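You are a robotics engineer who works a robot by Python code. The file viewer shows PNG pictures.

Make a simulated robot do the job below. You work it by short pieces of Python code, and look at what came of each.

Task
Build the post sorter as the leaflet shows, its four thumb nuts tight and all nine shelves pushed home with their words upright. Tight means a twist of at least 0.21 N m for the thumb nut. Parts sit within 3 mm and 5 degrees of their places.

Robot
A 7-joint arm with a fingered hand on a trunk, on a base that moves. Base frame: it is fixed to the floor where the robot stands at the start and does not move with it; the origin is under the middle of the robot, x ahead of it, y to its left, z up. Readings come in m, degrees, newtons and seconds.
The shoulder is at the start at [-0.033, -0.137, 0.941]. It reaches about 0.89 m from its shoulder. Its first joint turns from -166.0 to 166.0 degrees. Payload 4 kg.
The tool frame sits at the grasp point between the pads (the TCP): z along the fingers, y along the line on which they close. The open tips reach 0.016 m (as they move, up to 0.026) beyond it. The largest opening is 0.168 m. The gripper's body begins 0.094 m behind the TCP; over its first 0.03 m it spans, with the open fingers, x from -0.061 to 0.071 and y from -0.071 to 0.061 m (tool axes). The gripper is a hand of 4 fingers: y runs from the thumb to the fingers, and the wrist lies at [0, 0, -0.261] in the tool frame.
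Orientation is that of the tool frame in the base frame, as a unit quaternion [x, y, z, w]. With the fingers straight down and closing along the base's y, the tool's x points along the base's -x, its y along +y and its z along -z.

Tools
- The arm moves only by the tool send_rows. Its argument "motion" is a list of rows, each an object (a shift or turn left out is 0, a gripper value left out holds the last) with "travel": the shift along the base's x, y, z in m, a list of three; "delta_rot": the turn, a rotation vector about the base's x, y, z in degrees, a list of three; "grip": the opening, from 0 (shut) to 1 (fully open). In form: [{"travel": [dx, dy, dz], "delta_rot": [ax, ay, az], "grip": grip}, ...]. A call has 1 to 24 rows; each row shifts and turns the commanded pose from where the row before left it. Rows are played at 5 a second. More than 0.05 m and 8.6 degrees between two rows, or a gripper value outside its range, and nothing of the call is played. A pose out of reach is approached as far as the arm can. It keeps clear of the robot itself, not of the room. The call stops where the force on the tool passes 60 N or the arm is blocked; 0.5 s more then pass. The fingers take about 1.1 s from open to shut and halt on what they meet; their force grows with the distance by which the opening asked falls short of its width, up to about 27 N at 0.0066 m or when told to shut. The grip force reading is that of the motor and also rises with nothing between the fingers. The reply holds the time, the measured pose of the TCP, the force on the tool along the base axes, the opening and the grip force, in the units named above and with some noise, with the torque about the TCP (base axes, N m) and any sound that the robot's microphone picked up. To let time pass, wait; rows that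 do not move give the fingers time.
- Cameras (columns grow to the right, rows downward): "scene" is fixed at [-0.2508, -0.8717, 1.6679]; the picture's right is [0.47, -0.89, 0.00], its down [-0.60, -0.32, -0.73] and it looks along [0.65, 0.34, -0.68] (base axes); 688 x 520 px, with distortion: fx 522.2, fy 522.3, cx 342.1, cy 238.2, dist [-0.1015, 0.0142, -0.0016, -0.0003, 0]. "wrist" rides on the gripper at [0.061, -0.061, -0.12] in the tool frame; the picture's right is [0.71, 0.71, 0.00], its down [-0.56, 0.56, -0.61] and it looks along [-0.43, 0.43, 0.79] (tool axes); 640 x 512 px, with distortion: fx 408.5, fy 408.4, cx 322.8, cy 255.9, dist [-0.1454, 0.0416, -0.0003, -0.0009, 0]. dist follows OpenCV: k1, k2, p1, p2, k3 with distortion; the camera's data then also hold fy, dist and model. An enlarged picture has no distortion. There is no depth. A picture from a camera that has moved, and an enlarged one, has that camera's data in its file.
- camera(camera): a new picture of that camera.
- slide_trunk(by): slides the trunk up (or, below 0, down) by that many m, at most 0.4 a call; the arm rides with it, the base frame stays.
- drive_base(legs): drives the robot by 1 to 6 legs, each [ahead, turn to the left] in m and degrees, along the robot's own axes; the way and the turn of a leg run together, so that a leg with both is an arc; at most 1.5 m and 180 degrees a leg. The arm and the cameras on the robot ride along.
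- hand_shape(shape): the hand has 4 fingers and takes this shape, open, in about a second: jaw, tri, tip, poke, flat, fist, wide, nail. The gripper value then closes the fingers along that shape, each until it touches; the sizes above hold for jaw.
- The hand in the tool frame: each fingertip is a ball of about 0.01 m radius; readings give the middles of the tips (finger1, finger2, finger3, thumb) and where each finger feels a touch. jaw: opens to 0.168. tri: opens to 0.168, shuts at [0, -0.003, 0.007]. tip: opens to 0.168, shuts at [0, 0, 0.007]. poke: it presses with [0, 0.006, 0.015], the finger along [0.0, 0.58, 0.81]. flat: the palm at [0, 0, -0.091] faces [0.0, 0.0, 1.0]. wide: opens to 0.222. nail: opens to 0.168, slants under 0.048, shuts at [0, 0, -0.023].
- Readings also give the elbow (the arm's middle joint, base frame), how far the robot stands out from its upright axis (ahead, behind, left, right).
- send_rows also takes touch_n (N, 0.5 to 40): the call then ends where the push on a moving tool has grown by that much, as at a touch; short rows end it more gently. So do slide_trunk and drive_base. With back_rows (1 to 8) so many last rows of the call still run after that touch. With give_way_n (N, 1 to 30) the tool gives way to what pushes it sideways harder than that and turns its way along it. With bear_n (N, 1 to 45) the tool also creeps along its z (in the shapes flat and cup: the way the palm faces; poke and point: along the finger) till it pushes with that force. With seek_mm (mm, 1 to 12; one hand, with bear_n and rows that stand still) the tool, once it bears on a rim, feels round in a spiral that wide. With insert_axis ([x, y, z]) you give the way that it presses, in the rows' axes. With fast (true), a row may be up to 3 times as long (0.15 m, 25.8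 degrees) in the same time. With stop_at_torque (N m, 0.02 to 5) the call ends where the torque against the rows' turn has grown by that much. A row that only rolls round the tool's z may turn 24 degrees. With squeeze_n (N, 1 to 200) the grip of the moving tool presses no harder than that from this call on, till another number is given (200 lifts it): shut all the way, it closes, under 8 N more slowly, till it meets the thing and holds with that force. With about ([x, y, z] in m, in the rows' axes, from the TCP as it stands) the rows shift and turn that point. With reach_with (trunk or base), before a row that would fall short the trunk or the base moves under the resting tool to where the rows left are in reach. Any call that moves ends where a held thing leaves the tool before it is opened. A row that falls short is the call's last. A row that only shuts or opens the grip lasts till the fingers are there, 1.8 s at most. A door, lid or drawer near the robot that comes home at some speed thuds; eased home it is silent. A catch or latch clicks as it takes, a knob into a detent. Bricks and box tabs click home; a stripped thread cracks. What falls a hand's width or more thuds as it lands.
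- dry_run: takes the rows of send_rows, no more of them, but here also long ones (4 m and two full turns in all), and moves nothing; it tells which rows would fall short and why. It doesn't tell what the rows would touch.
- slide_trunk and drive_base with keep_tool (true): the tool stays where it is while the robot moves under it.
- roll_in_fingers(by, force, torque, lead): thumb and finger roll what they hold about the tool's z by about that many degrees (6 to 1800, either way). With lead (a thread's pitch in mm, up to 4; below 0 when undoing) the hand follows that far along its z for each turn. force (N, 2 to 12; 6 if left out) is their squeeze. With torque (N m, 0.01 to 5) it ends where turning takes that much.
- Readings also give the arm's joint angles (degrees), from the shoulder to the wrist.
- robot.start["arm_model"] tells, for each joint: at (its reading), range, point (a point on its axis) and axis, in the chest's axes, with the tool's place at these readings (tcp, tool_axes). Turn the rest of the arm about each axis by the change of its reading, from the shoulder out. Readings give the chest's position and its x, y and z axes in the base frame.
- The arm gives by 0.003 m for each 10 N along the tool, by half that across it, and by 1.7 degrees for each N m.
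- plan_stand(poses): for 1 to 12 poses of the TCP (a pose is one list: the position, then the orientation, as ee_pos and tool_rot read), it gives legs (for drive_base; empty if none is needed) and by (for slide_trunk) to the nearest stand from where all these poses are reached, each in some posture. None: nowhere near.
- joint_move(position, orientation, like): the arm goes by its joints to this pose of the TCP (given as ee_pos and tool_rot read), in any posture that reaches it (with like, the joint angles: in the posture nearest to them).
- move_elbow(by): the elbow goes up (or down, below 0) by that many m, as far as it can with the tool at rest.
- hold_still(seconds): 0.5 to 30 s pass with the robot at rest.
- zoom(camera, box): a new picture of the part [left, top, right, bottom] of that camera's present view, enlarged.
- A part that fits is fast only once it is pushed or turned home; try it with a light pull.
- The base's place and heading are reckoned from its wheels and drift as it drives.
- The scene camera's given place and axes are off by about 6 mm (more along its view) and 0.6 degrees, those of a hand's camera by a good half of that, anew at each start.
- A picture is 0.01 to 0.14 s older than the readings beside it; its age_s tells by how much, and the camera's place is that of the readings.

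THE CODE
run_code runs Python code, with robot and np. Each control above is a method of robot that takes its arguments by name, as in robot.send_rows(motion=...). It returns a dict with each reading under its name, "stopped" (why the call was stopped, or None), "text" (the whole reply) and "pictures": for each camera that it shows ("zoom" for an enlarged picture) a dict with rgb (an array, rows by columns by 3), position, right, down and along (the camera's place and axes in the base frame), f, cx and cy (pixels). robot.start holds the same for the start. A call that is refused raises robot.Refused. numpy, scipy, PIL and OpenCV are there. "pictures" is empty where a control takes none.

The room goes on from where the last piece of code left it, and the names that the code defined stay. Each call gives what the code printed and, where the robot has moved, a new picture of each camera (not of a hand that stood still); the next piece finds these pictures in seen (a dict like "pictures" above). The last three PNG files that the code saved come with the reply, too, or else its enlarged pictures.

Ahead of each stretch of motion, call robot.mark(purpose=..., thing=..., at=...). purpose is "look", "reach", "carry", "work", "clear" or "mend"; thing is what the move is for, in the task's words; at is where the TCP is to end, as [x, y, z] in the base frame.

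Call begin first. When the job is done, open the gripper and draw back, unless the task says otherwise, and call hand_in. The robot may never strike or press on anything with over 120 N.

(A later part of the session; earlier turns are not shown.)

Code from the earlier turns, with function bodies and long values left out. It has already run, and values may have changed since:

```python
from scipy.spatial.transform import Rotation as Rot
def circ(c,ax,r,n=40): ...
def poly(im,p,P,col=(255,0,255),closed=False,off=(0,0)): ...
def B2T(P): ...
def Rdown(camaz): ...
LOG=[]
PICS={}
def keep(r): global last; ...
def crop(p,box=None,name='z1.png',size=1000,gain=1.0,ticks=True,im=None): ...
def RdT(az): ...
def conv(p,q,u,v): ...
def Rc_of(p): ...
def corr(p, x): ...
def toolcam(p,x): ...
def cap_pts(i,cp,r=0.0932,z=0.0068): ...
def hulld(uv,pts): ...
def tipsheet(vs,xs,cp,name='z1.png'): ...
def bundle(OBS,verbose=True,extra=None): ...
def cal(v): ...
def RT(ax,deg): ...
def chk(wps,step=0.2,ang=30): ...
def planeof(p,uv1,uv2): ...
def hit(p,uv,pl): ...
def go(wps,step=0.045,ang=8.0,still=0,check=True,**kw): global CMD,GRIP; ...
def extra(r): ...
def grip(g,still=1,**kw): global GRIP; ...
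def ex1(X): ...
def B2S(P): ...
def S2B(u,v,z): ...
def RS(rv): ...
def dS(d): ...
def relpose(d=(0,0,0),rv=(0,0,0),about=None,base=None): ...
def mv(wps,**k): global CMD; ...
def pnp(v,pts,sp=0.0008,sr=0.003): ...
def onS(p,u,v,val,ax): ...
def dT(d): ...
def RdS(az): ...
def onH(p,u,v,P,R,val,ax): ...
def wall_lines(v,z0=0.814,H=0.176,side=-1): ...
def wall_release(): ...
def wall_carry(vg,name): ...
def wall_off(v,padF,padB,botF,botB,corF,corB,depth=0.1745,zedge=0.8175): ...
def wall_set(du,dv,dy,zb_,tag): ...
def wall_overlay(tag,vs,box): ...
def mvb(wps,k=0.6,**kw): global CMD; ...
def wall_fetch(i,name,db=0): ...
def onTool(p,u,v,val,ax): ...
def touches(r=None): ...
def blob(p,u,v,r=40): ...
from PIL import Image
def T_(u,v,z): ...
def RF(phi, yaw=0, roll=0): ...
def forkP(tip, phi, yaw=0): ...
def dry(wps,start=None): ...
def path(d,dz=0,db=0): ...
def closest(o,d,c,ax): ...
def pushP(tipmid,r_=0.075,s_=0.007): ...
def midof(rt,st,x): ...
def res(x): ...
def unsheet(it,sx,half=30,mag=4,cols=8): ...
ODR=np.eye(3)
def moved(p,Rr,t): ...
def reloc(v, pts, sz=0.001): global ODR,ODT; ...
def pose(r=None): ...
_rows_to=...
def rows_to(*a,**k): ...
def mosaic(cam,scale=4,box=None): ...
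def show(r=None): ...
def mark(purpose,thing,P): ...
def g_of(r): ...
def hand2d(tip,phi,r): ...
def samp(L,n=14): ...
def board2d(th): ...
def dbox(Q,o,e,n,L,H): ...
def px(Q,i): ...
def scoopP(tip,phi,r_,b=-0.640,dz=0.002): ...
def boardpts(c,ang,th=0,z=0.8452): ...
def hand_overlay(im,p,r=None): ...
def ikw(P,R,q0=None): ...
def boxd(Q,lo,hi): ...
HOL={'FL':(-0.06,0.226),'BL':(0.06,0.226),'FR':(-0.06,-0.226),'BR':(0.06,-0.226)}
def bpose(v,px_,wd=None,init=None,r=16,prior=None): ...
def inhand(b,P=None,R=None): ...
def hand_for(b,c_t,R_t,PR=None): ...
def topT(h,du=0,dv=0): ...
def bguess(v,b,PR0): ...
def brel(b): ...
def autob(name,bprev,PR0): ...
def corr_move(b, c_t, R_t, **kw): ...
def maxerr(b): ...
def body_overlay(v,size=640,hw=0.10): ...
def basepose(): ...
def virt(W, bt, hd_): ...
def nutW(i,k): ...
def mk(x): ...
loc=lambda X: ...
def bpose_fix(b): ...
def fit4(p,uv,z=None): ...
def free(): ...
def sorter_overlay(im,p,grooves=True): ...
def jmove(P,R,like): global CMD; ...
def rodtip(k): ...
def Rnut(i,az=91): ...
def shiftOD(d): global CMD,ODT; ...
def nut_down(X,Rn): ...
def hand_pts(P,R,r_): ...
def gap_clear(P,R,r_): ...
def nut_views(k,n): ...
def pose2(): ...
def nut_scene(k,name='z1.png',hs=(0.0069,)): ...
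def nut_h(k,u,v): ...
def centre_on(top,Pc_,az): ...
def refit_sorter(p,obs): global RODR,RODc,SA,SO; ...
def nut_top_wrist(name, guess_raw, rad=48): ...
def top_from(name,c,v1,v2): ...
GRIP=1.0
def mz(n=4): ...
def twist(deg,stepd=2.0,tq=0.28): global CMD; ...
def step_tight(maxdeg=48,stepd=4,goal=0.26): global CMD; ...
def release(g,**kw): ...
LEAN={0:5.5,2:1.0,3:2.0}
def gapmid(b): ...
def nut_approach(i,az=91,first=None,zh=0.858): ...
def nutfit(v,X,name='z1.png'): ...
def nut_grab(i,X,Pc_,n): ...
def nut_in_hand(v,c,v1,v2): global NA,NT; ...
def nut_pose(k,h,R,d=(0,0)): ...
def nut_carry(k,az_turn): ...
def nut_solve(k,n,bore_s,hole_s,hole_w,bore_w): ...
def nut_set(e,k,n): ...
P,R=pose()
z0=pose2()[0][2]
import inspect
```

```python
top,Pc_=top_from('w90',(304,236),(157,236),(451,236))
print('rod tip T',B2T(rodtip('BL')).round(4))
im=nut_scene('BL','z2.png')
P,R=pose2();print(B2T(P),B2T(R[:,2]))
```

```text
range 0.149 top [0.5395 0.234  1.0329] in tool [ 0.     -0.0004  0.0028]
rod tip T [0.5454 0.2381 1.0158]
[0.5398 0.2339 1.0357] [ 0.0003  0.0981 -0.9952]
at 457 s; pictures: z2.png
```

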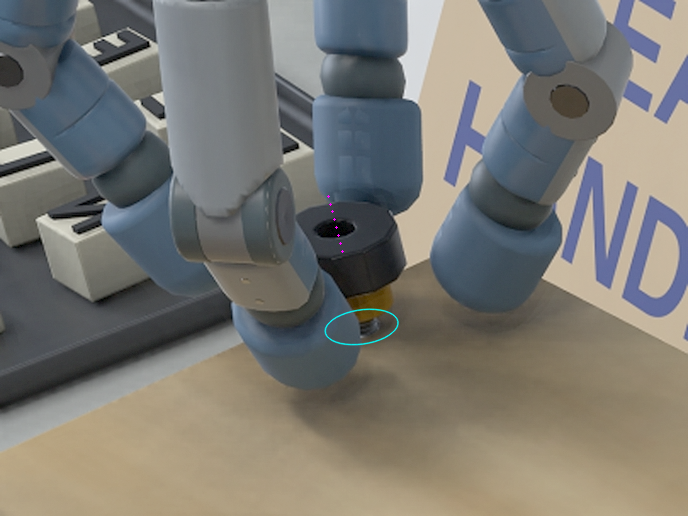

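```python
nut_h('BL',335,229)
print([ (l['clock'],l['joint angles'][6],l['gripper_width'],l['torque'][2],round(l['ee_pos'][2],4)) for l in LOG[-45:] if 'ee_pos' in l])
```

```text
top above rod tip 0.0125, foot above board 0.0056, off axis 0.0004
[(239.4, 153.9, 0.0486, 0.03, 1.0287), (241.9, 159.2, 0.0486, -0.01, 1.0121), (244.2, 160.4, 0.0486, 0.02, 1.0043), (246.7, 160.4, 0.056, 0.02, 1.0045), (250.2, 168.8, 0.0587, 0.01, 0.9982), (251.7, 141.6, 0.0589, -0.02, 1.1251), (257.9, 138.0, 0.0589, 0.01, 1.1251), (261.6, 54.0, 0.0589, 0.01, 1.1217), (263.9, 54.1, 0.0589, 0.0, 1.122), (266.4, 54.7, 0.0419, 0.03, 0.8646), (268.5, 54.8, 0.0418, 0.01, 0.8198), (269.1, 56.8, 0.0418, 0.0, 0.8211), (270.5, 56.8, 0.1386, -0.02, 0.8213), (272.2, 53.3, 0.1386, 0.01, 0.8222), (278.2, 53.3, 0.0363, -0.01, 0.8209), (278.7, 53.3, 0.0358, 0.03, 0.8209), (283.7, 5.6, 0.0351, 0.0, 1.0473), (284.6, 5.8, 0.0351, 0.0, 1.0429), (286.8, 6.3, 0.0348, 0.0, 1.0358), (287.7, 6.4, 0.1672, -0.03, 1.0359), (288.8, 4.7, 0.1021, -0.04, 1.0307), (339.9, -0.7, 0.0315, -0.03, 1.0264), (418.8, 93.3, 0.0819, -0.01, 1.0273), (419.6, 93.3, 0.1675, -0.01, 1.0272), (421.3, 70.8, 0.0743, 0.0, 1.0273), (424.0, 71.0, 0.0255, -0.08, 1.0261), (429.7, 97.5, 0.0251, 0.19, 1.0251), (431.0, 99.4, 0.0251, 0.01, 1.0251), (431.5, 99.5, 0.0251, 0.06, 1.0251), (432.4, 102.9, 0.0251, 0.3, 1.025), (432.9, 102.9, 0.0251, 0.27, 1.025), (433.4, 102.9, 0.0251, 0.25, 1.025), (434.3, 105.6, 0.0251, 0.33, 1.025), (436.2, 105.8, 0.0489, -0.01, 1.0261), (437.3, 105.9, 0.0489, 0.01, 1.026), (440.9, 60.6, 0.0458, 0.01, 0.8578), (442.8, 60.8, 0.0458, -0.02, 0.821), (444.4, 60.8, 0.023, -0.01, 0.8211), (449.3, -7.1, 0.0227, -0.02, 1.049), (451.1, -7.6, 0.0227, 0.0, 1.0425), (451.9, -8.0, 0.0227, -0.04, 1.0416), (453.0, -8.1, 0.0227, -0.01, 1.0413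), (454.0, -7.9, 0.0227, 0.0, 1.0403), (455.5, -9.0, 0.0226, -0.02, 1.0363), (456.8, -8.8, 0.0426, -0.01, 1.0357)]
at 457 s; pictures: none, as the robot has not moved
```

```python
def upright(R):
    z=R[:,2];ax=np.cross(z,[0,0,-1.]);s=np.linalg.norm(ax)
    return R if s<1e-9 else Rot.from_rotvec(ax/s*np.arcsin(s)).as_matrix()@R
P,R=pose2();Ru=upright(R)
tgt=top+[0,0,0.001]
mark('reach','thumb nut',tgt)
CMD=(P,R)
r=go([(tgt,Ru,0.22)],ang=3,still=1,touch_n=4)
PICS['w91']=mosaic('wrist',4,(250,190,400,310));a=crop(PICS['w91'],None,'z1.png',max(PICS['w91']['rgb'].shape[:2]),1.9)
```

```text
t 457.9 stop None T [0.54   0.2346 1.0333] F [ 0.6  0.1 -0.5] M [-0.02 -0.02 -0.01] w 0.0363 gf 0.1 q [0.8, 4.6, 5.3, 104.7, -0.3, 69.9, -14.9] chest z 1.1006
   err mm [ 0.5  0.6 -0.6] deg [ 0.25  0.06 -0.01] tips [[0.0239, 0.0005, 0.006], [-0.0008, 0.0251, 0.0062], [-0.025, 0.0001, 0.0056], [-0.0003, -0.0254, 0.0055]]
at 458 s; pictures: scene, wrist, z1.png
```

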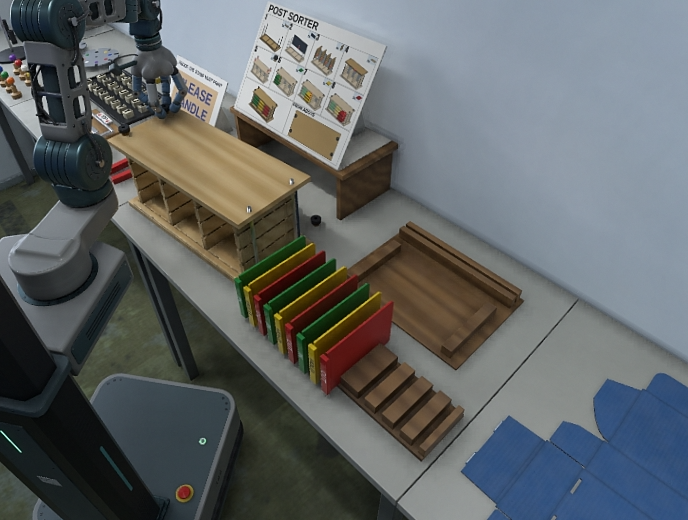

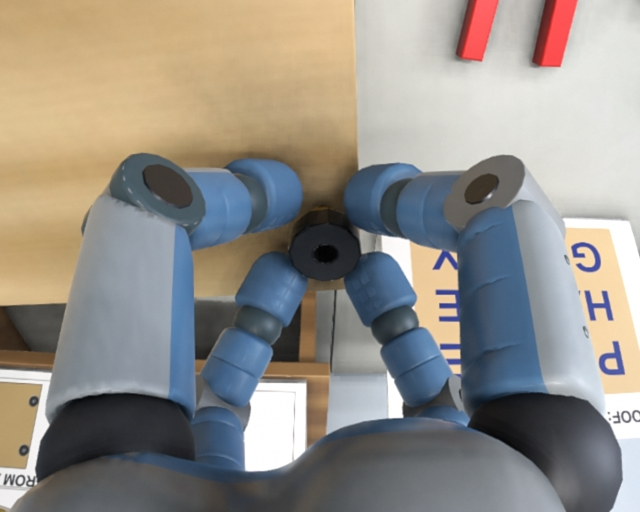

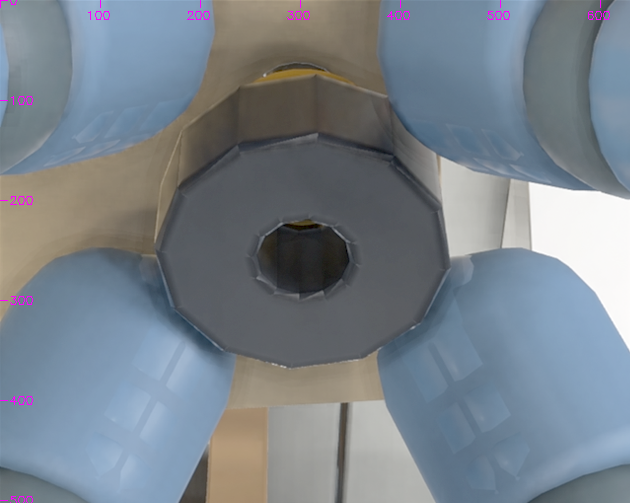

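```python
top,Pc_=top_from('w91',(303,251),(157,251),(449,251))
print(B2T(pose2()[0]))
```

```text
range 0.15 top [0.5412 0.2337 1.0302] in tool [-0.0012  0.0008  0.0027]
[0.5398 0.234  1.0329]
at 458 s; pictures: none, as the robot has not moved
```

```python
def stroke(n,deg=24,tq=0.06,dz=True):
    global CMD
    z=Rot.from_quat(last['tool_rot']).as_matrix()[:,2];j0=last['joint angles'][6]
    rows=[dict(delta_rot=(np.array([0,0,-1.])*deg).tolist(),travel=[0,0,-0.00125*deg/360 if dz else 0])]*n
    r=keep(robot.send_rows(motion=rows,stop_at_torque=tq));CMD=None;show(r);extra(r);print('   j7 turned',round(r['joint angles'][6]-j0,1),r['fingertips']);return r
mark('work','thumb nut',pose()[0]-[0,0,0.0056])
r=grip(0.0,still=0,squeeze_n=4)
print(last['text'])
```

```text
t 459.0 stop None T [0.5401 0.2344 1.0331] F [ 0.5 -0.5  1.4] M [ 0.02 -0.03 -0.01] w 0.0236 gf 3.1 q [0.8, 4.6, 5.3, 104.8, -0.2, 69.8, -14.9] chest z 1.1006
   ['mean force: [-0.24, -0.18, 0.28]', 'touch: [[0.0137, -0.0005, 0.0058], [0.0012, 0.0152, 0.0063], [-0.0143, 0.0007, 0.0073], [-0.0004, -0.0131, 0.0062]]']
   tips [[0.0198, 0.0006, 0.0055], [-0.0001, 0.0226, 0.0065], [-0.0222, -0.0001, 0.0068], [0.0004, -0.0205, 0.0058]]
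clock: 459.0
ee_pos: [0.5861, 0.0578, 1.0331]
tool_rot: [0.517, 0.856, 0.002, -0.001]
contact_force: [0.3, -0.6, 1.4]
mean force: [-0.24, -0.18, 0.28]
torque: [0.01, -0.03, -0.01]
gripper_width: 0.0236
grip_force: 3.1
shape: jaw
fingertips: [[0.0198, 0.0006, 0.0055], [-0.0001, 0.0226, 0.0065], [-0.0222, -0.0001, 0.0068], [0.0004, -0.0205, 0.0058]]
touch: [[0.0137, -0.0005, 0.0058], [0.0012, 0.0152, 0.0063], [-0.0143, 0.0007, 0.0073], [-0.0004, -0.0131, 0.0062]]
joint angles: [0.8, 4.6, 5.3, 104.8, -0.2, 69.8, -14.9]
elbow: [0.3088, -0.0057, 1.3567]
joints allow a turn about the tool's z of: [200.0, -170.0]
trunk travel left (down, up): [-0.584, 0.006]
robot x, y, heading: [0.0344, -0.086, 18.0]
stands out: [0.639, 0.262, 0.267, 0.267]
chest position: [0.0372, -0.0846, 1.1006]
chest axes: [[0.951, 0.3093, -0.0002], [-0.3093, 0.951, 0.0], [0.0002, 0.0, 1.0]]
stops so far: 1
at 459 s; pictures: scene, wrist
```

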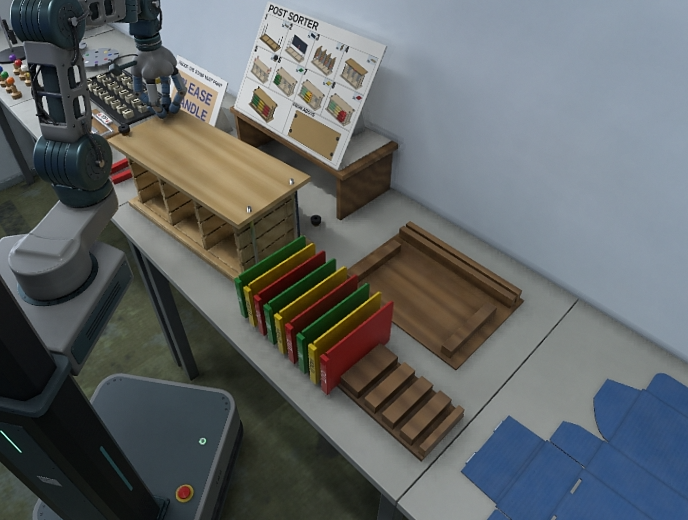

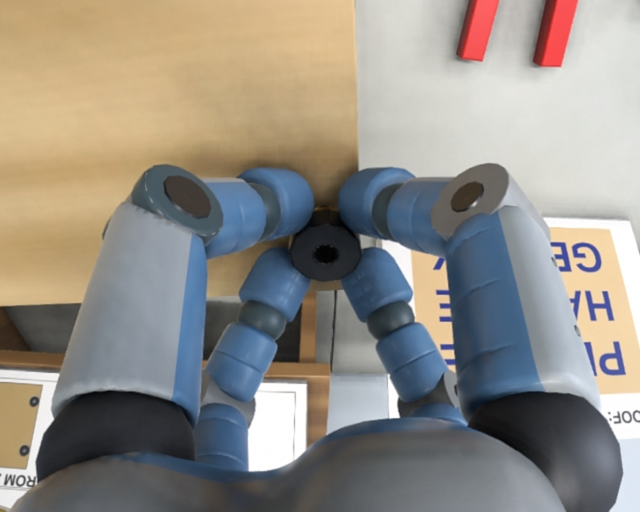

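```python
def nut_off():
    f=np.array(last['fingertips']);return np.array([(f[0,0]+f[2,0])/2,(f[1,1]+f[3,1])/2,0])
def stroke(n,deg=24,tq=0.08,about=None,dz=True):
    global CMD
    j0=last['joint angles'][6];R=Rot.from_quat(last['tool_rot']).as_matrix();kw={}
    if about is not None: kw['about']=(R@about).tolist()
    rows=[dict(delta_rot=[0,0,-deg],travel=[0,0,-0.00125*deg/360 if dz else 0])]*n
    r=keep(robot.send_rows(motion=rows,stop_at_torque=tq,**kw));CMD=None;show(r);extra(r);print('   j7 turned',round(r['joint angles'][6]-j0,1),r['fingertips']);return r
try:
    stroke(7,about=np.array([-0.0012,0.0009,0]))
except robot.Refused as e: print('refused',e)
im=nut_scene('BL','z2.png')
```

```text
t 461.0 stop None T [0.5453 0.2351 1.032 ] F [-3.   2.1 -0.3] M [-0.03  0.02  0.04] w 0.0235 gf 3.7 q [-20.4, 35.7, 10.6, 98.2, -0.8, 71.4, 144.1] chest z 1.1006
   ['touch: [[0.0123, 0.0003, 0.0057], [-0.0003, 0.0151, 0.0072], [-0.0144, 0.0001, 0.0063], [0.0001, -0.0117, 0.0049]]']
   j7 turned 159.0 [[0.0198, 0.0006, 0.0055], [-0.0001, 0.0213, 0.008], [-0.0222, -0.0001, 0.0068], [0.0004, -0.0205, 0.0058]]
at 461 s; pictures: scene, wrist, z2.png
```

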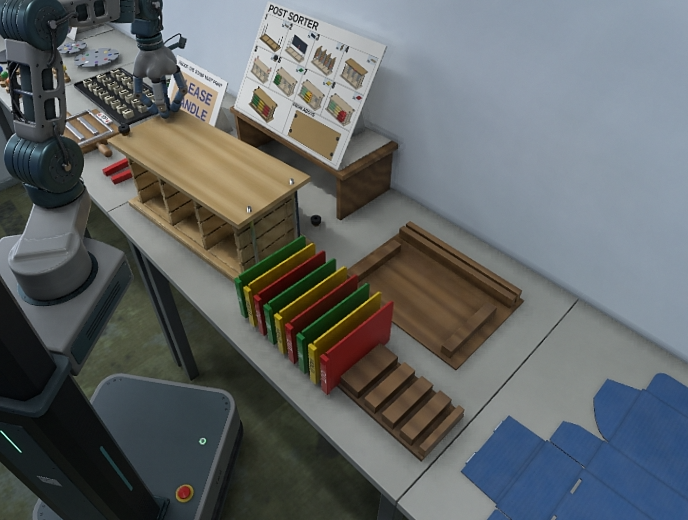

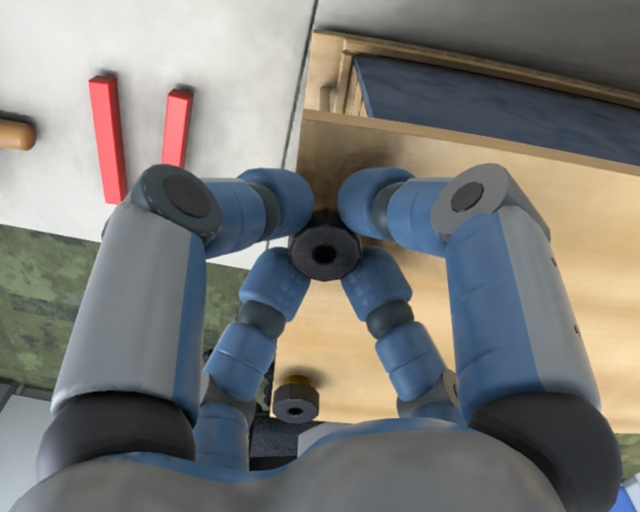

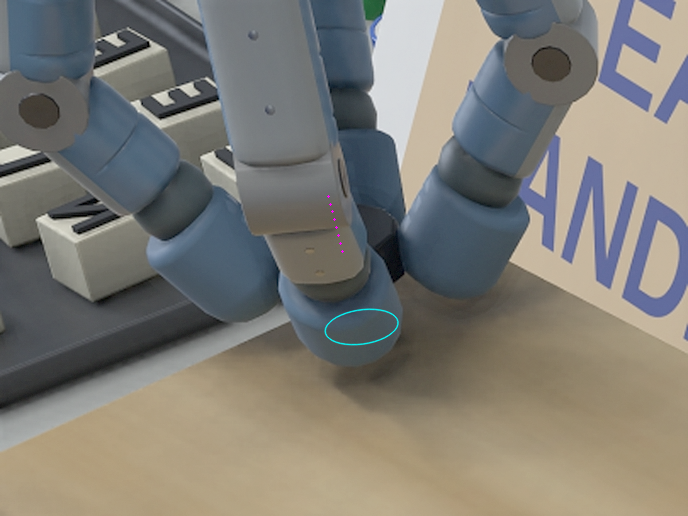

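```python
def windback(n,deg=24,shift=(0,0,0),g=0.25):
    global CMD,GRIP
    r=keep(robot.send_rows(motion=[{'grip':g}]));GRIP=g
    if not free(): r=keep(robot.send_rows(motion=[{'grip':g}]))
    if not free(): print('not free',r['text']);return None
    sh=ODR.T@np.array(shift,float)
    rows=[dict(delta_rot=[0,0,deg],travel=(sh/n).tolist()) for i in range(n)]
    r=keep(robot.send_rows(motion=rows));CMD=None;show(r);extra(r);return r
P,R=pose2();sh=R@nut_off()
windback(12,shift=sh*[1,1,0])
PICS['w92']=mosaic('wrist',4,(250,190,400,310));a=crop(PICS['w92'],None,'z1.png',max(PICS['w92']['rgb'].shape[:2]),1.9)
im=nut_scene('BL','z2.png')
```

```text
t 464.9 stop None T [0.5432 0.2352 1.0321] F [ 0.4  0.6 -1.4] M [ 0.01  0.01 -0.01] w 0.0417 gf 0.1 q [17.7, -20.6, 7.3, 102.5, 0.4, 70.1, -127.2] chest z 1.1006
at 465 s; pictures: scene, wrist, z1.png, z2.png
```

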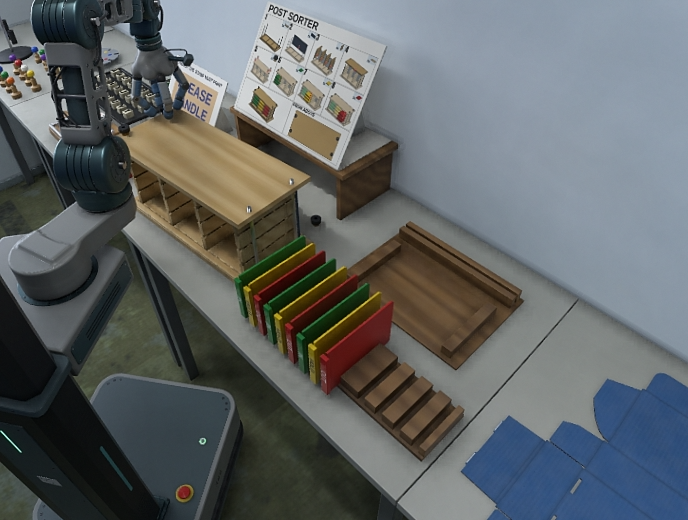

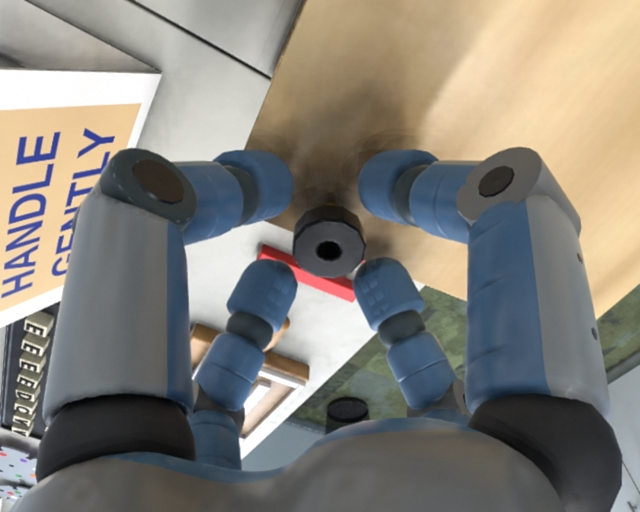

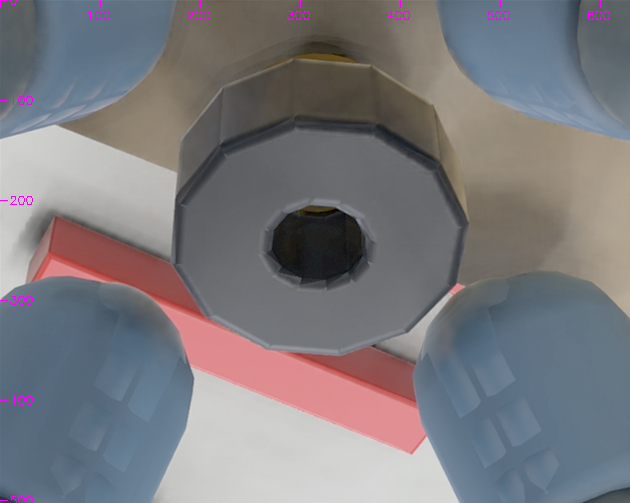

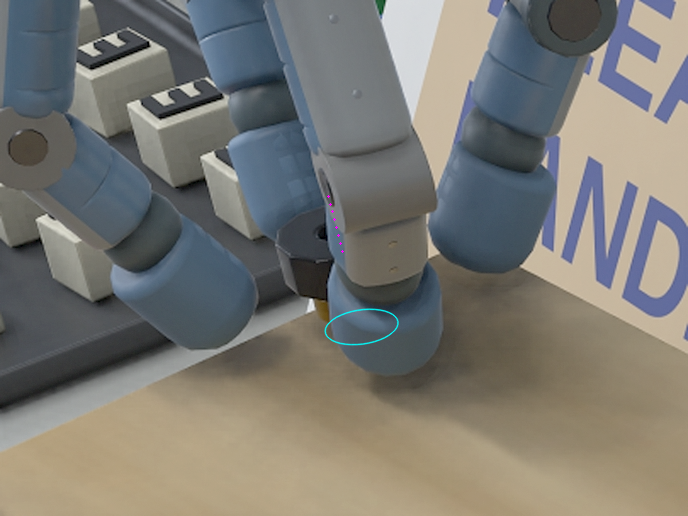

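```python
top,Pc_=top_from('w92',(320,237),(173,245),(468,228))
def cycle(n=13,nb=13,sq=4,tq=0.08):
    global GRIP
    r=keep(robot.send_rows(motion=[{'grip':0.0}],squeeze_n=sq));GRIP=0
    off=nut_off();print('off',off.round(4),'gf',r['grip_force'],'F',r['contact_force'],r.get('touch'))
    r=stroke(n,about=off,tq=tq)
    if r['stopped'] or nb==0: return r
    P,R=pose();F=np.array(r['contact_force'])
    sh=(R@nut_off()+ODR@F*0.00015)*[1,1,0];print('shift',B2T(sh).round(4))
    return windback(nb,shift=sh)
cycle(12,12)
im=nut_scene('BL','z2.png')
```

```text
range 0.1483 top [0.5424 0.2337 1.0299] in tool [0.0013 0.0004 0.0021]
off [0.0004 0.0008 0.    ] gf 3.1 F [-0.1, -0.5, 0.4] [[0.0148, 0.0006, 0.0067], [-0.0007, 0.0139, 0.008], [-0.0141, -0.001, 0.0054], [0.0003, -0.013, 0.007]]
t 469.3 stop None T [0.541  0.2346 1.0316] F [ 0.9 -1.  -0.1] M [-0.03 -0.03  0.03] w 0.0232 gf 4.8 q [-20.1, 34.8, 10.1, 99.1, -0.6, 70.8, 144.6] chest z 1.1006
   ['touch: [[0.0151, 0.0012, 0.0072], [0.0001, 0.0149, 0.0068], [-0.0131, -0.0009, 0.0068], [0.0007, -0.0131, 0.0076]]']
   j7 turned 271.5 [[0.0216, 0.0001, 0.0067], [0.0001, 0.0232, 0.0066], [-0.0213, 0.0, 0.0072], [0.0, -0.0202, 0.0068]]
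shift [-0.0005 -0.0015  0.    ]
t 473.3 stop None T [0.5397 0.2347 1.0308] F [ 0.1 -0.2 -0.9] M [-0.02 -0.03 -0.03] w 0.0413 gf 0.0 q [18.5, -21.7, 7.3, 102.8, 0.1, 69.9, -126.6] chest z 1.1006
at 473 s; pictures: scene, wrist, z2.png
```

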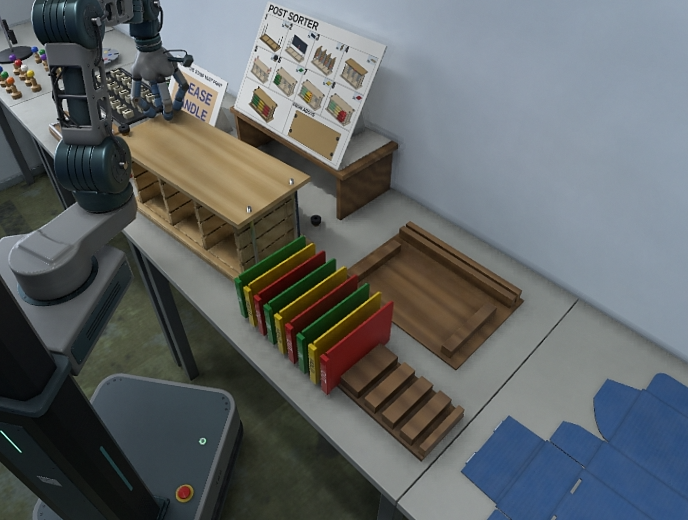

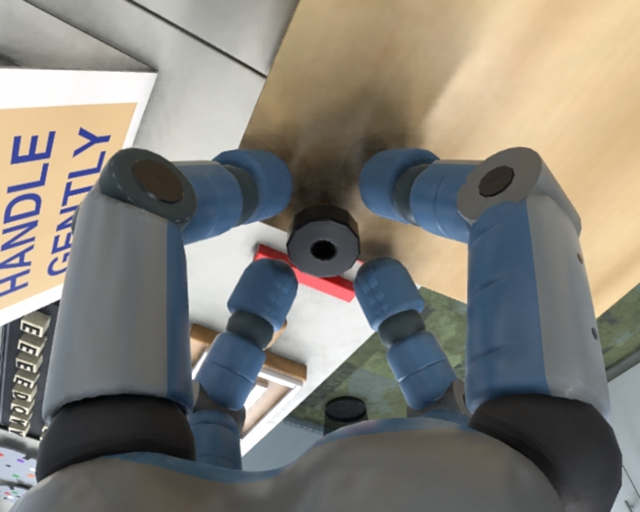

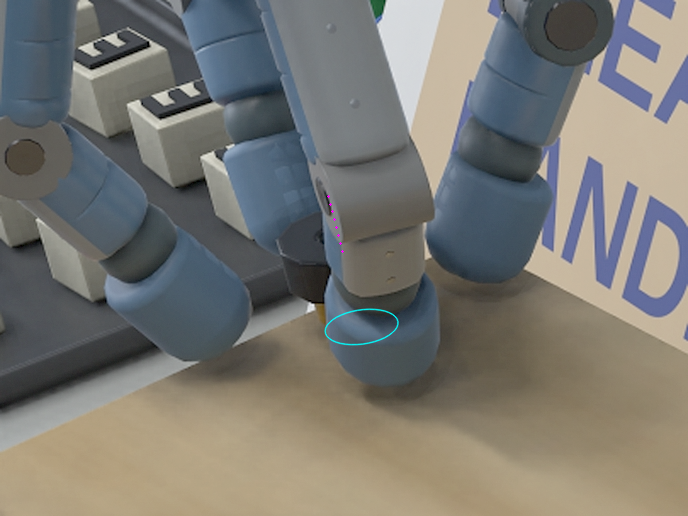

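```python
for n,nb in ((12,13),(13,13),(13,13)):
    r=cycle(n,nb)
    if r is None or r['stopped'] or not free(): break
im=nut_scene('BL','z2.png')
```

```text
off [-0.0003 -0.0015  0.    ] gf 4.5 F [1.2, 0.2, -0.5] [[0.0141, -0.0014, 0.0076], [0.0012, 0.0119, 0.0069], [-0.014, 0.0006, 0.0069], [-0.0003, -0.0143, 0.0068]]
t 477.3 stop None T [0.5417 0.234  1.0291] F [-3.3  0.8 -0.2] M [0.04 0.01 0.04] w 0.0241 gf 4.2 q [-20.8, 36.1, 10.4, 99.1, -0.6, 70.6, 143.8] chest z 1.1007
   ['touch: [[0.0133, -0.0007, 0.0064], [0.0014, 0.013, 0.007], [-0.0134, 0.0009, 0.0073], [-0.0009, -0.0156, 0.0065]]']
   j7 turned 270.1 [[0.0212, -0.0003, 0.0059], [0.0001, 0.02, 0.0063], [-0.0215, -0.0001, 0.0071], [0.0, -0.0221, 0.0071]]
shift [-0.0001  0.0011  0.    ]
t 481.5 stop None T [0.5419 0.2351 1.0309] F [-0.2  0.8  1.2] M [-0.02 -0.01  0.  ] w 0.0425 gf 0.1 q [20.9, -25.0, 8.0, 101.9, 0.5, 70.1, -150.1] chest z 1.1006
off [-0.0002  0.0008  0.    ] gf 4.0 F [-0.5, 0.4, 0.7] [[0.0142, 0.0011, 0.0078], [-0.0012, 0.0134, 0.0073], [-0.0141, -0.0002, 0.0062], [0.0009, -0.0137, 0.0067]]
t 485.6 stop None T [0.542  0.2335 1.0293] F [ 2.7  1.  -0.8] M [ 0.04 -0.04  0.04] w 0.0249 gf 4.6 q [-19.8, 34.9, 10.0, 99.6, -1.4, 70.3, 144.8] chest z 1.1006
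   ['touch: [[0.0141, 0.0012, 0.0061], [0.0002, 0.0144, 0.0058], [-0.014, 0.0003, 0.0055], [0.0003, -0.0137, 0.0067]]']
   j7 turned 294.6 [[0.021, -0.0001, 0.0061], [-0.0002, 0.0217, 0.0064], [-0.0215, -0.0002, 0.0054], [0.0001, -0.0207, 0.0069]]
shift [-0.0001 -0.0001  0.    ]
t 489.8 stop None T [0.5409 0.2363 1.0291] F [-0.3  0.2 -1.2] M [-0.01 -0.03  0.01] w 0.0422 gf 0.1 q [20.1, -24.0, 7.8, 102.4, 0.1, 69.6, -150.1] chest z 1.1006
off [ 0.0008 -0.0001  0.    ] gf 2.9 F [1.7, -0.6, 0.2] [[0.014, -0.0001, 0.007], [0.0002, 0.0141, 0.0071], [-0.0136, 0.0003, 0.0072], [-0.0003, -0.014, 0.0071]]
t 494.2 stop None T [0.5408 0.2347 1.0282] F [-2.4 -1.4 -0.5] M [-0.01  0.01  0.03] w 0.0232 gf 4.1 q [-20.5, 35.2, 10.6, 99.2, -0.1, 70.3, 144.1] chest z 1.1006
   ['touch: [[0.0141, 0.0003, 0.0069], [-0.0002, 0.0131, 0.0055], [-0.0132, 0.0002, 0.0064], [-0.0002, -0.0136, 0.0071]]']
   j7 turned 293.8 [[0.0223, -0.0003, 0.0073], [-0.0001, 0.0223, 0.006], [-0.0214, -0.0003, 0.006], [0.0003, -0.0197, 0.007]]
shift [-0.0007 -0.0016  0.    ]
t 498.3 stop None T [0.5405 0.233  1.0292] F [0.1 0.3 0.2] M [ 0.02 -0.02 -0.05] w 0.0422 gf 0.0 q [21.3, -25.6, 7.5, 103.0, 0.0, 69.3, -149.6] chest z 1.1006
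at 498 s; pictures: scene, wrist, z2.png
```

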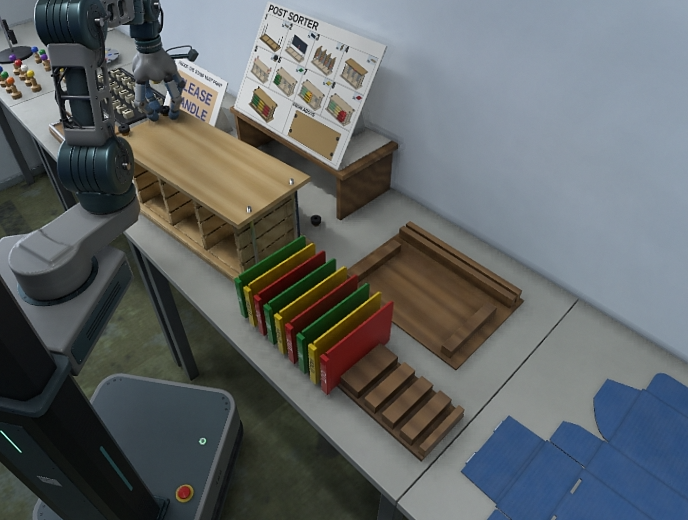

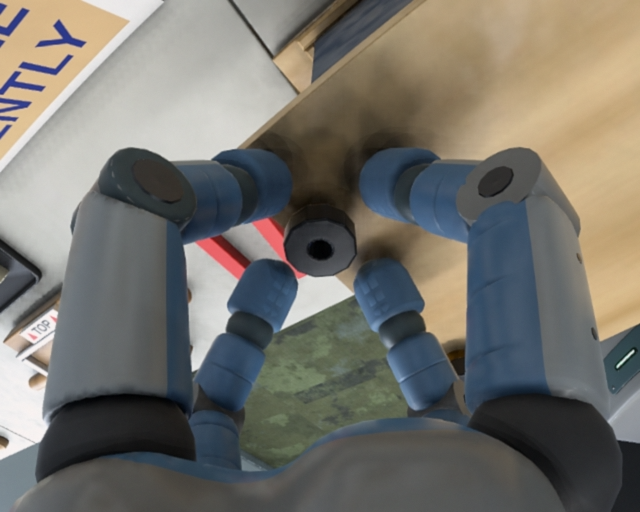

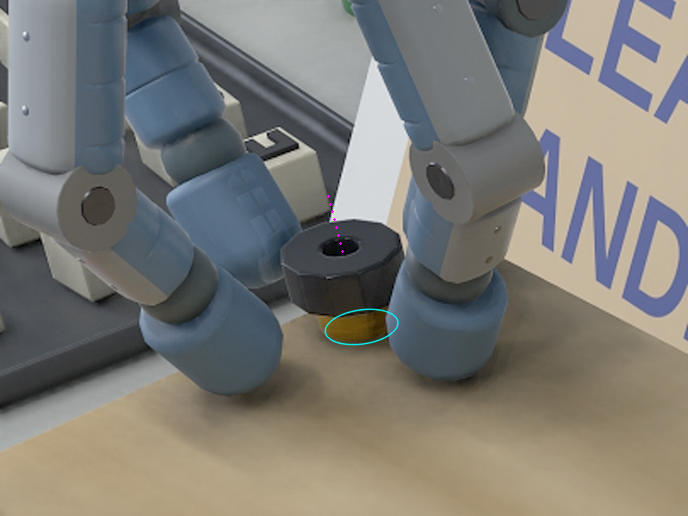

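```python
nut_h('BL',341,246)
r=cycle(12,0,sq=7,tq=0.08)
im=nut_scene('BL','z2.png')
```

```text
top above rod tip 0.0081, foot above board 0.0012, off axis 0.0000
off [-0.0014 -0.0015  0.    ] gf 7.5 F [1.6, -0.1, -0.2] [[0.0119, -0.001, 0.0066], [-0.0002, 0.012, 0.0066], [-0.0149, 0.0004, 0.006], [-0.0018, -0.0148, 0.0066]]
t 502.3 stop stopped in row 11: the torque grew by the amount asked; the commanded pose is now the measured one T [0.5423 0.2354 1.0267] F [-0.1  0.1  0.4] M [ 0.02 -0.05 -0.21] w 0.0243 gf 7.0 q [-10.6, 21.7, 8.3, 102.3, -0.7, 69.8, 63.6] chest z 1.1005
   ['touch: [[0.0112, -0.0003, 0.0062], [-0.0005, 0.0123, 0.0068], [-0.0144, 0.001, 0.0066], [-0.0008, -0.0137, 0.0066]]', 'stopped in row 11: the torque grew by the amount asked; the commanded pose is now the measured one']
   j7 turned 212.8 [[0.0189, 0.0004, 0.0057], [-0.0002, 0.0199, 0.0055], [-0.0217, 0.0, 0.0062], [0.0001, -0.021, 0.0069]]
at 502 s; pictures: scene, wrist, z2.png
```

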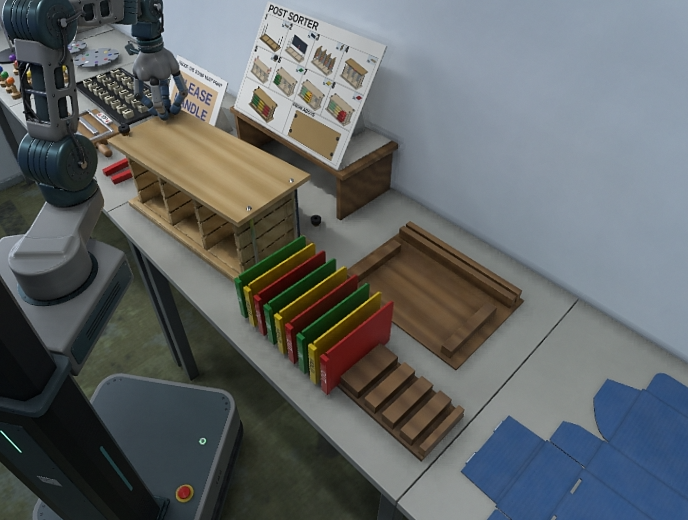

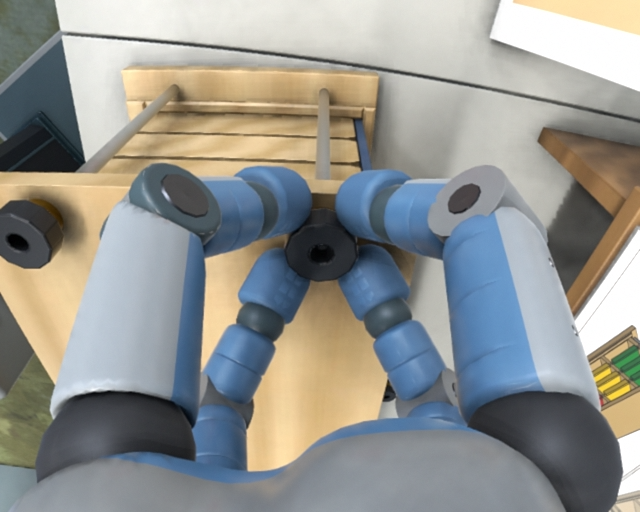

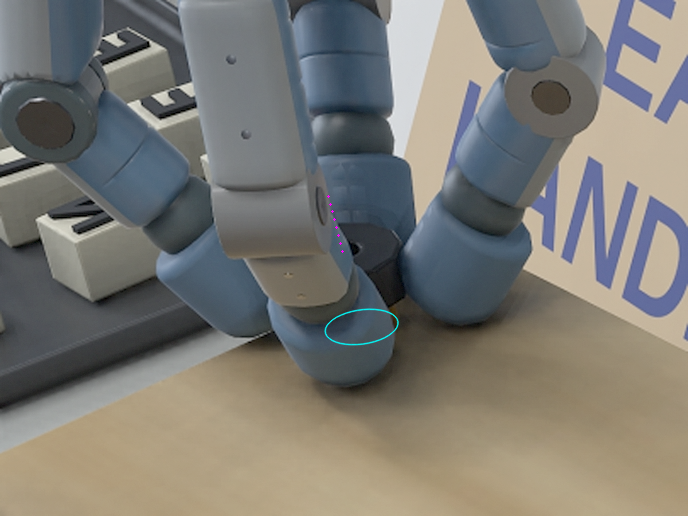

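```python
r=keep(robot.send_rows(motion=[{'grip':0.0,'delta_rot':[0,0,-1.5]},{'grip':0.0,'delta_rot':[0,0,-1.5]}],squeeze_n=200));show(r);extra(r)
if r['torque'][2]<0.27: step_tight(40,2.5,0.29)
```

```text
t 503.1 stop None T [0.5422 0.2354 1.0264] F [-1.6  0.7  0.1] M [-0.02 -0.01 -0.08] w 0.0251 gf 26.9 q [-11.0, 22.2, 8.4, 102.3, -0.6, 69.8, 66.2] chest z 1.1005
   ['touch: [[0.0124, -0.0004, 0.0064], [0.0003, 0.0132, 0.0058], [-0.0147, 0.0002, 0.0064], [0.0001, -0.0135, 0.007]]']
[(0.05, 68.2, 0.8), (0.2, 70.5, 1.8), (0.27, 72.2, 2.8), (0.36, 75.3, 1.3)]
t 506.9 stop None T [0.5423 0.2352 1.0264] F [-0.1 -1.3  0.5] M [-0.04 -0.06  0.36] w 0.0247 gf 27.1 q [-12.0, 24.0, 8.7, 101.9, -1.3, 69.8, 75.3] chest z 1.1005
   ['touch: [[0.0117, 0.0006, 0.0064], [0.0002, 0.0128, 0.0061], [-0.0148, 0.0004, 0.0057], [0.0002, -0.0134, 0.0058]]']
at 507 s; pictures: scene, wrist
```

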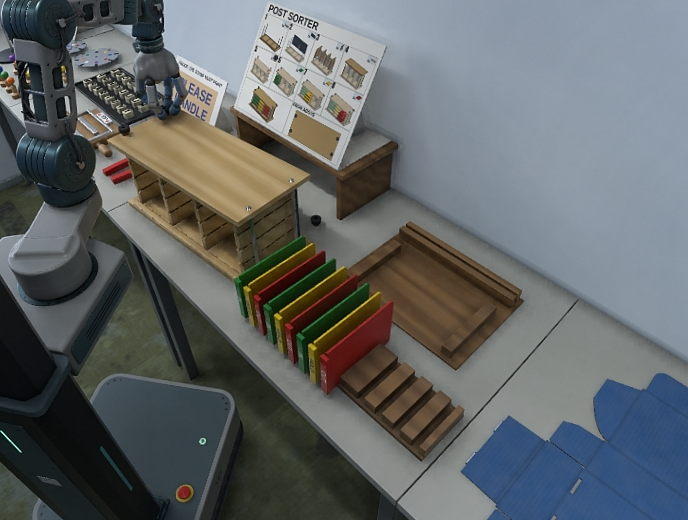

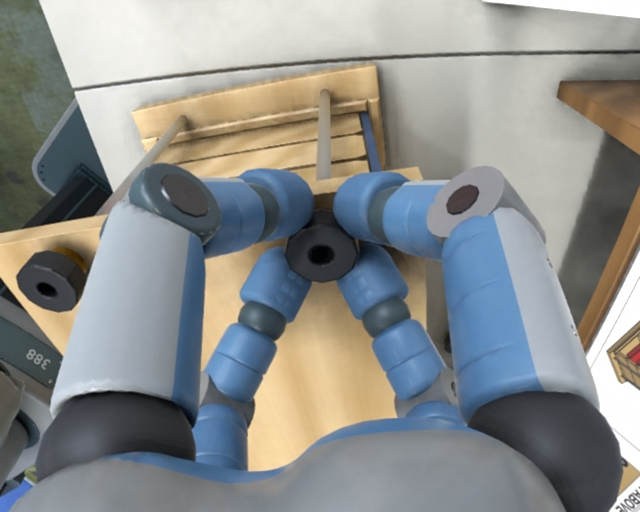

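```python
mark('clear','thumb nut',pose()[0]+[0,0,0.045])
if release(0.29):
    P,R=pose();print('camaz',np.degrees(np.arctan2(*B2T(R@[1,-1,0])[[1,0]])))
    im=nut_scene('BL','z2.png')
```

```text
t 508.9 stop None T [0.5433 0.2342 1.0267] F [ 0.4  0.5 -0.7] M [-0.02 -0.03  0.  ] w 0.0511 gf 0.1 q [-12.1, 24.2, 8.7, 101.8, -1.6, 70.0, 76.0] chest z 1.1005
   ['mean force: [0.07, -0.14, -0.6]']
   tips [[0.0339, -0.0003, 0.0056], [0.0, 0.0342, 0.006], [-0.0351, -0.0007, 0.0058], [-0.0002, -0.0348, 0.0064]]
free True
camaz 84.84136071923768
at 509 s; pictures: scene, wrist, z2.png
```

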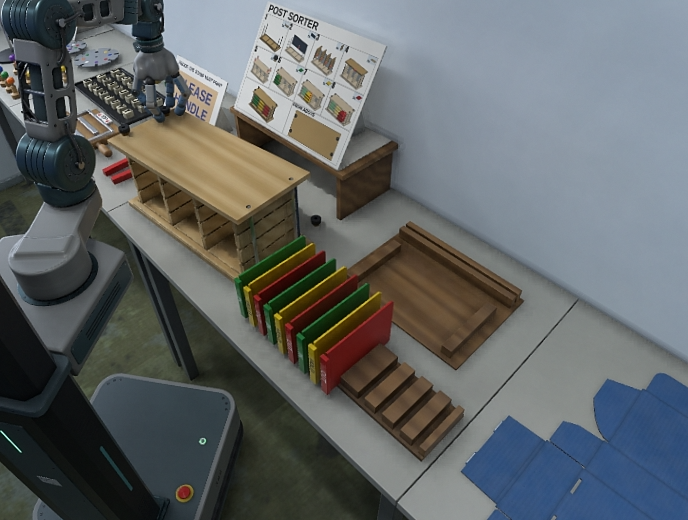

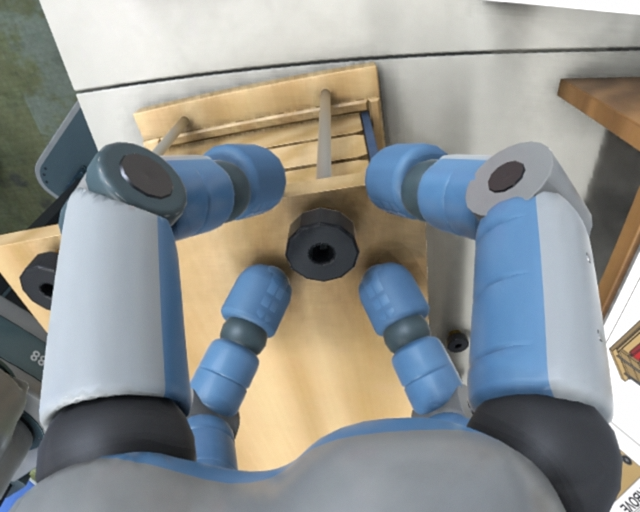

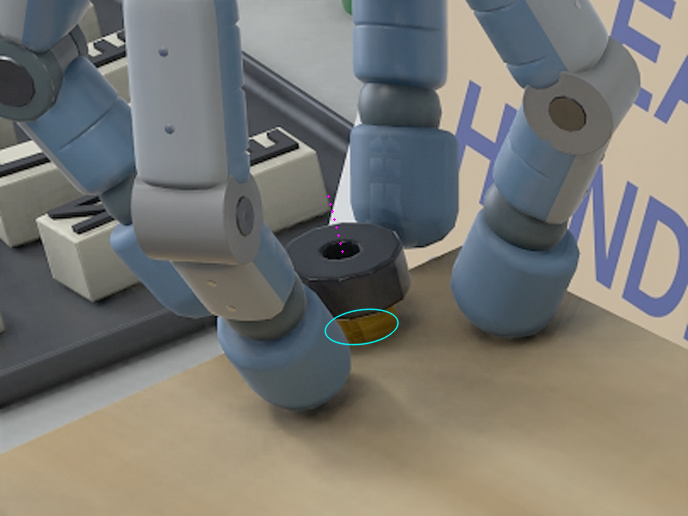

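```python
PICS['s93']=mosaic('scene',6,(215,150,330,290))
p=cal('s93');im=(255*(p['rgb']/255.)**(1/1.3)).astype(np.uint8).copy()
Image.fromarray(im).save('z1.png')
im2=im.copy();sorter_overlay(im2,p)
for k in ('FR','BR'):
    poly(im2,p,circ(rodtip(k),np.array([0,0,1.]),0.003),(0,255,255));poly(im2,p,circ(rodtip(k)-[0,0,0.0128],np.array([0,0,1.]),0.0055),(0,255,255))
Image.fromarray(im2).save('z2.png');print(im.shape)
```

```text
(848, 697, 3)
at 512 s; pictures: z1.png, z2.png
```

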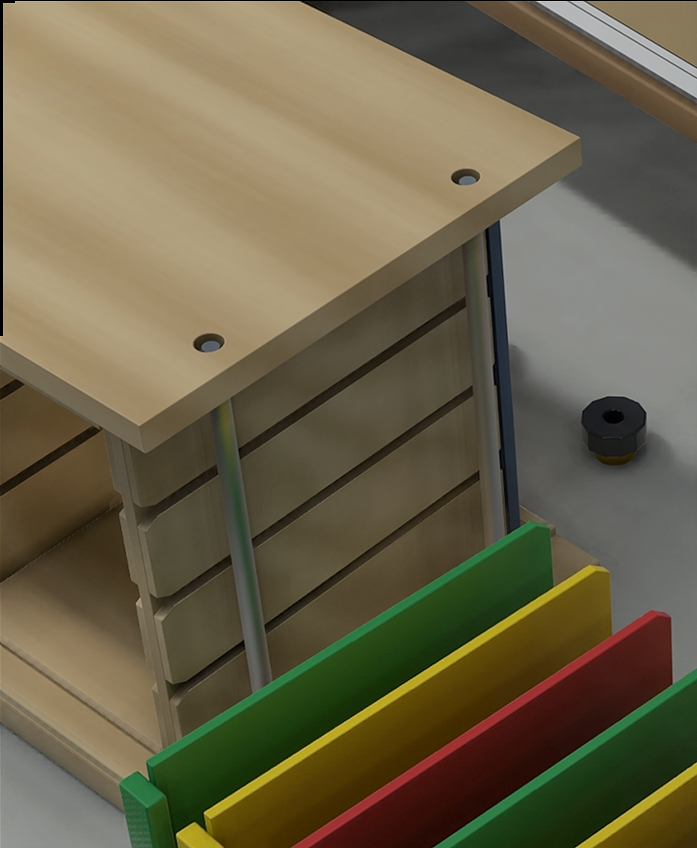

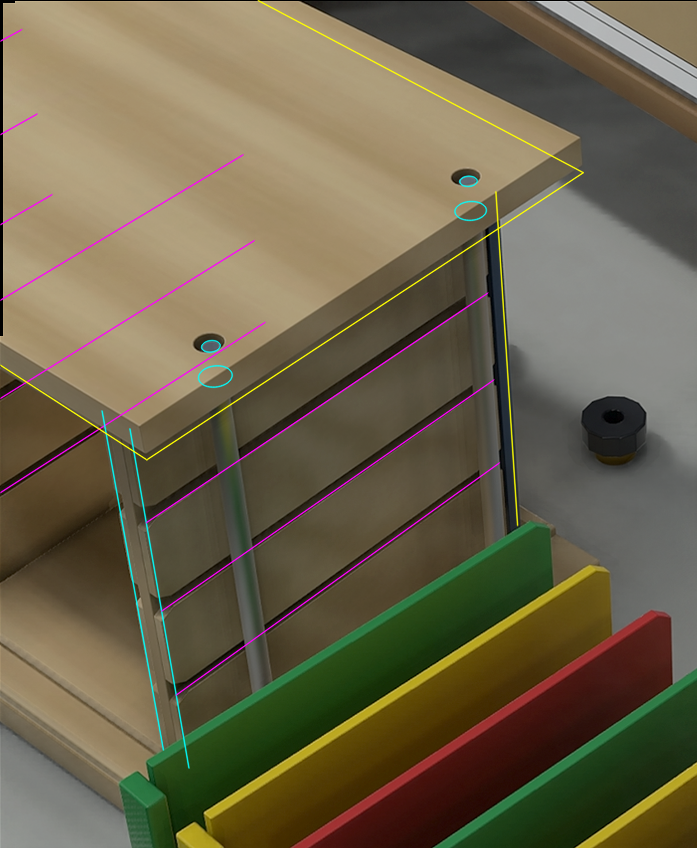

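```python
PICS['s94']=mosaic('scene',6,(100,105,320,290))
p=cal('s94');im=(255*(p['rgb']/255.)**(1/1.4)).astype(np.uint8).copy()
Image.fromarray(im).save('z1.png');print(im.shape)
PICS['w94']=mosaic('wrist',2);crop(PICS['w94'],None,'z2.png',1280,1.3)
print(robot.camera(camera='scene')['text'][-200:])
```

```text
(1144, 1360, 3)
taken
at 518 s; pictures: z1.png, z2.png
```

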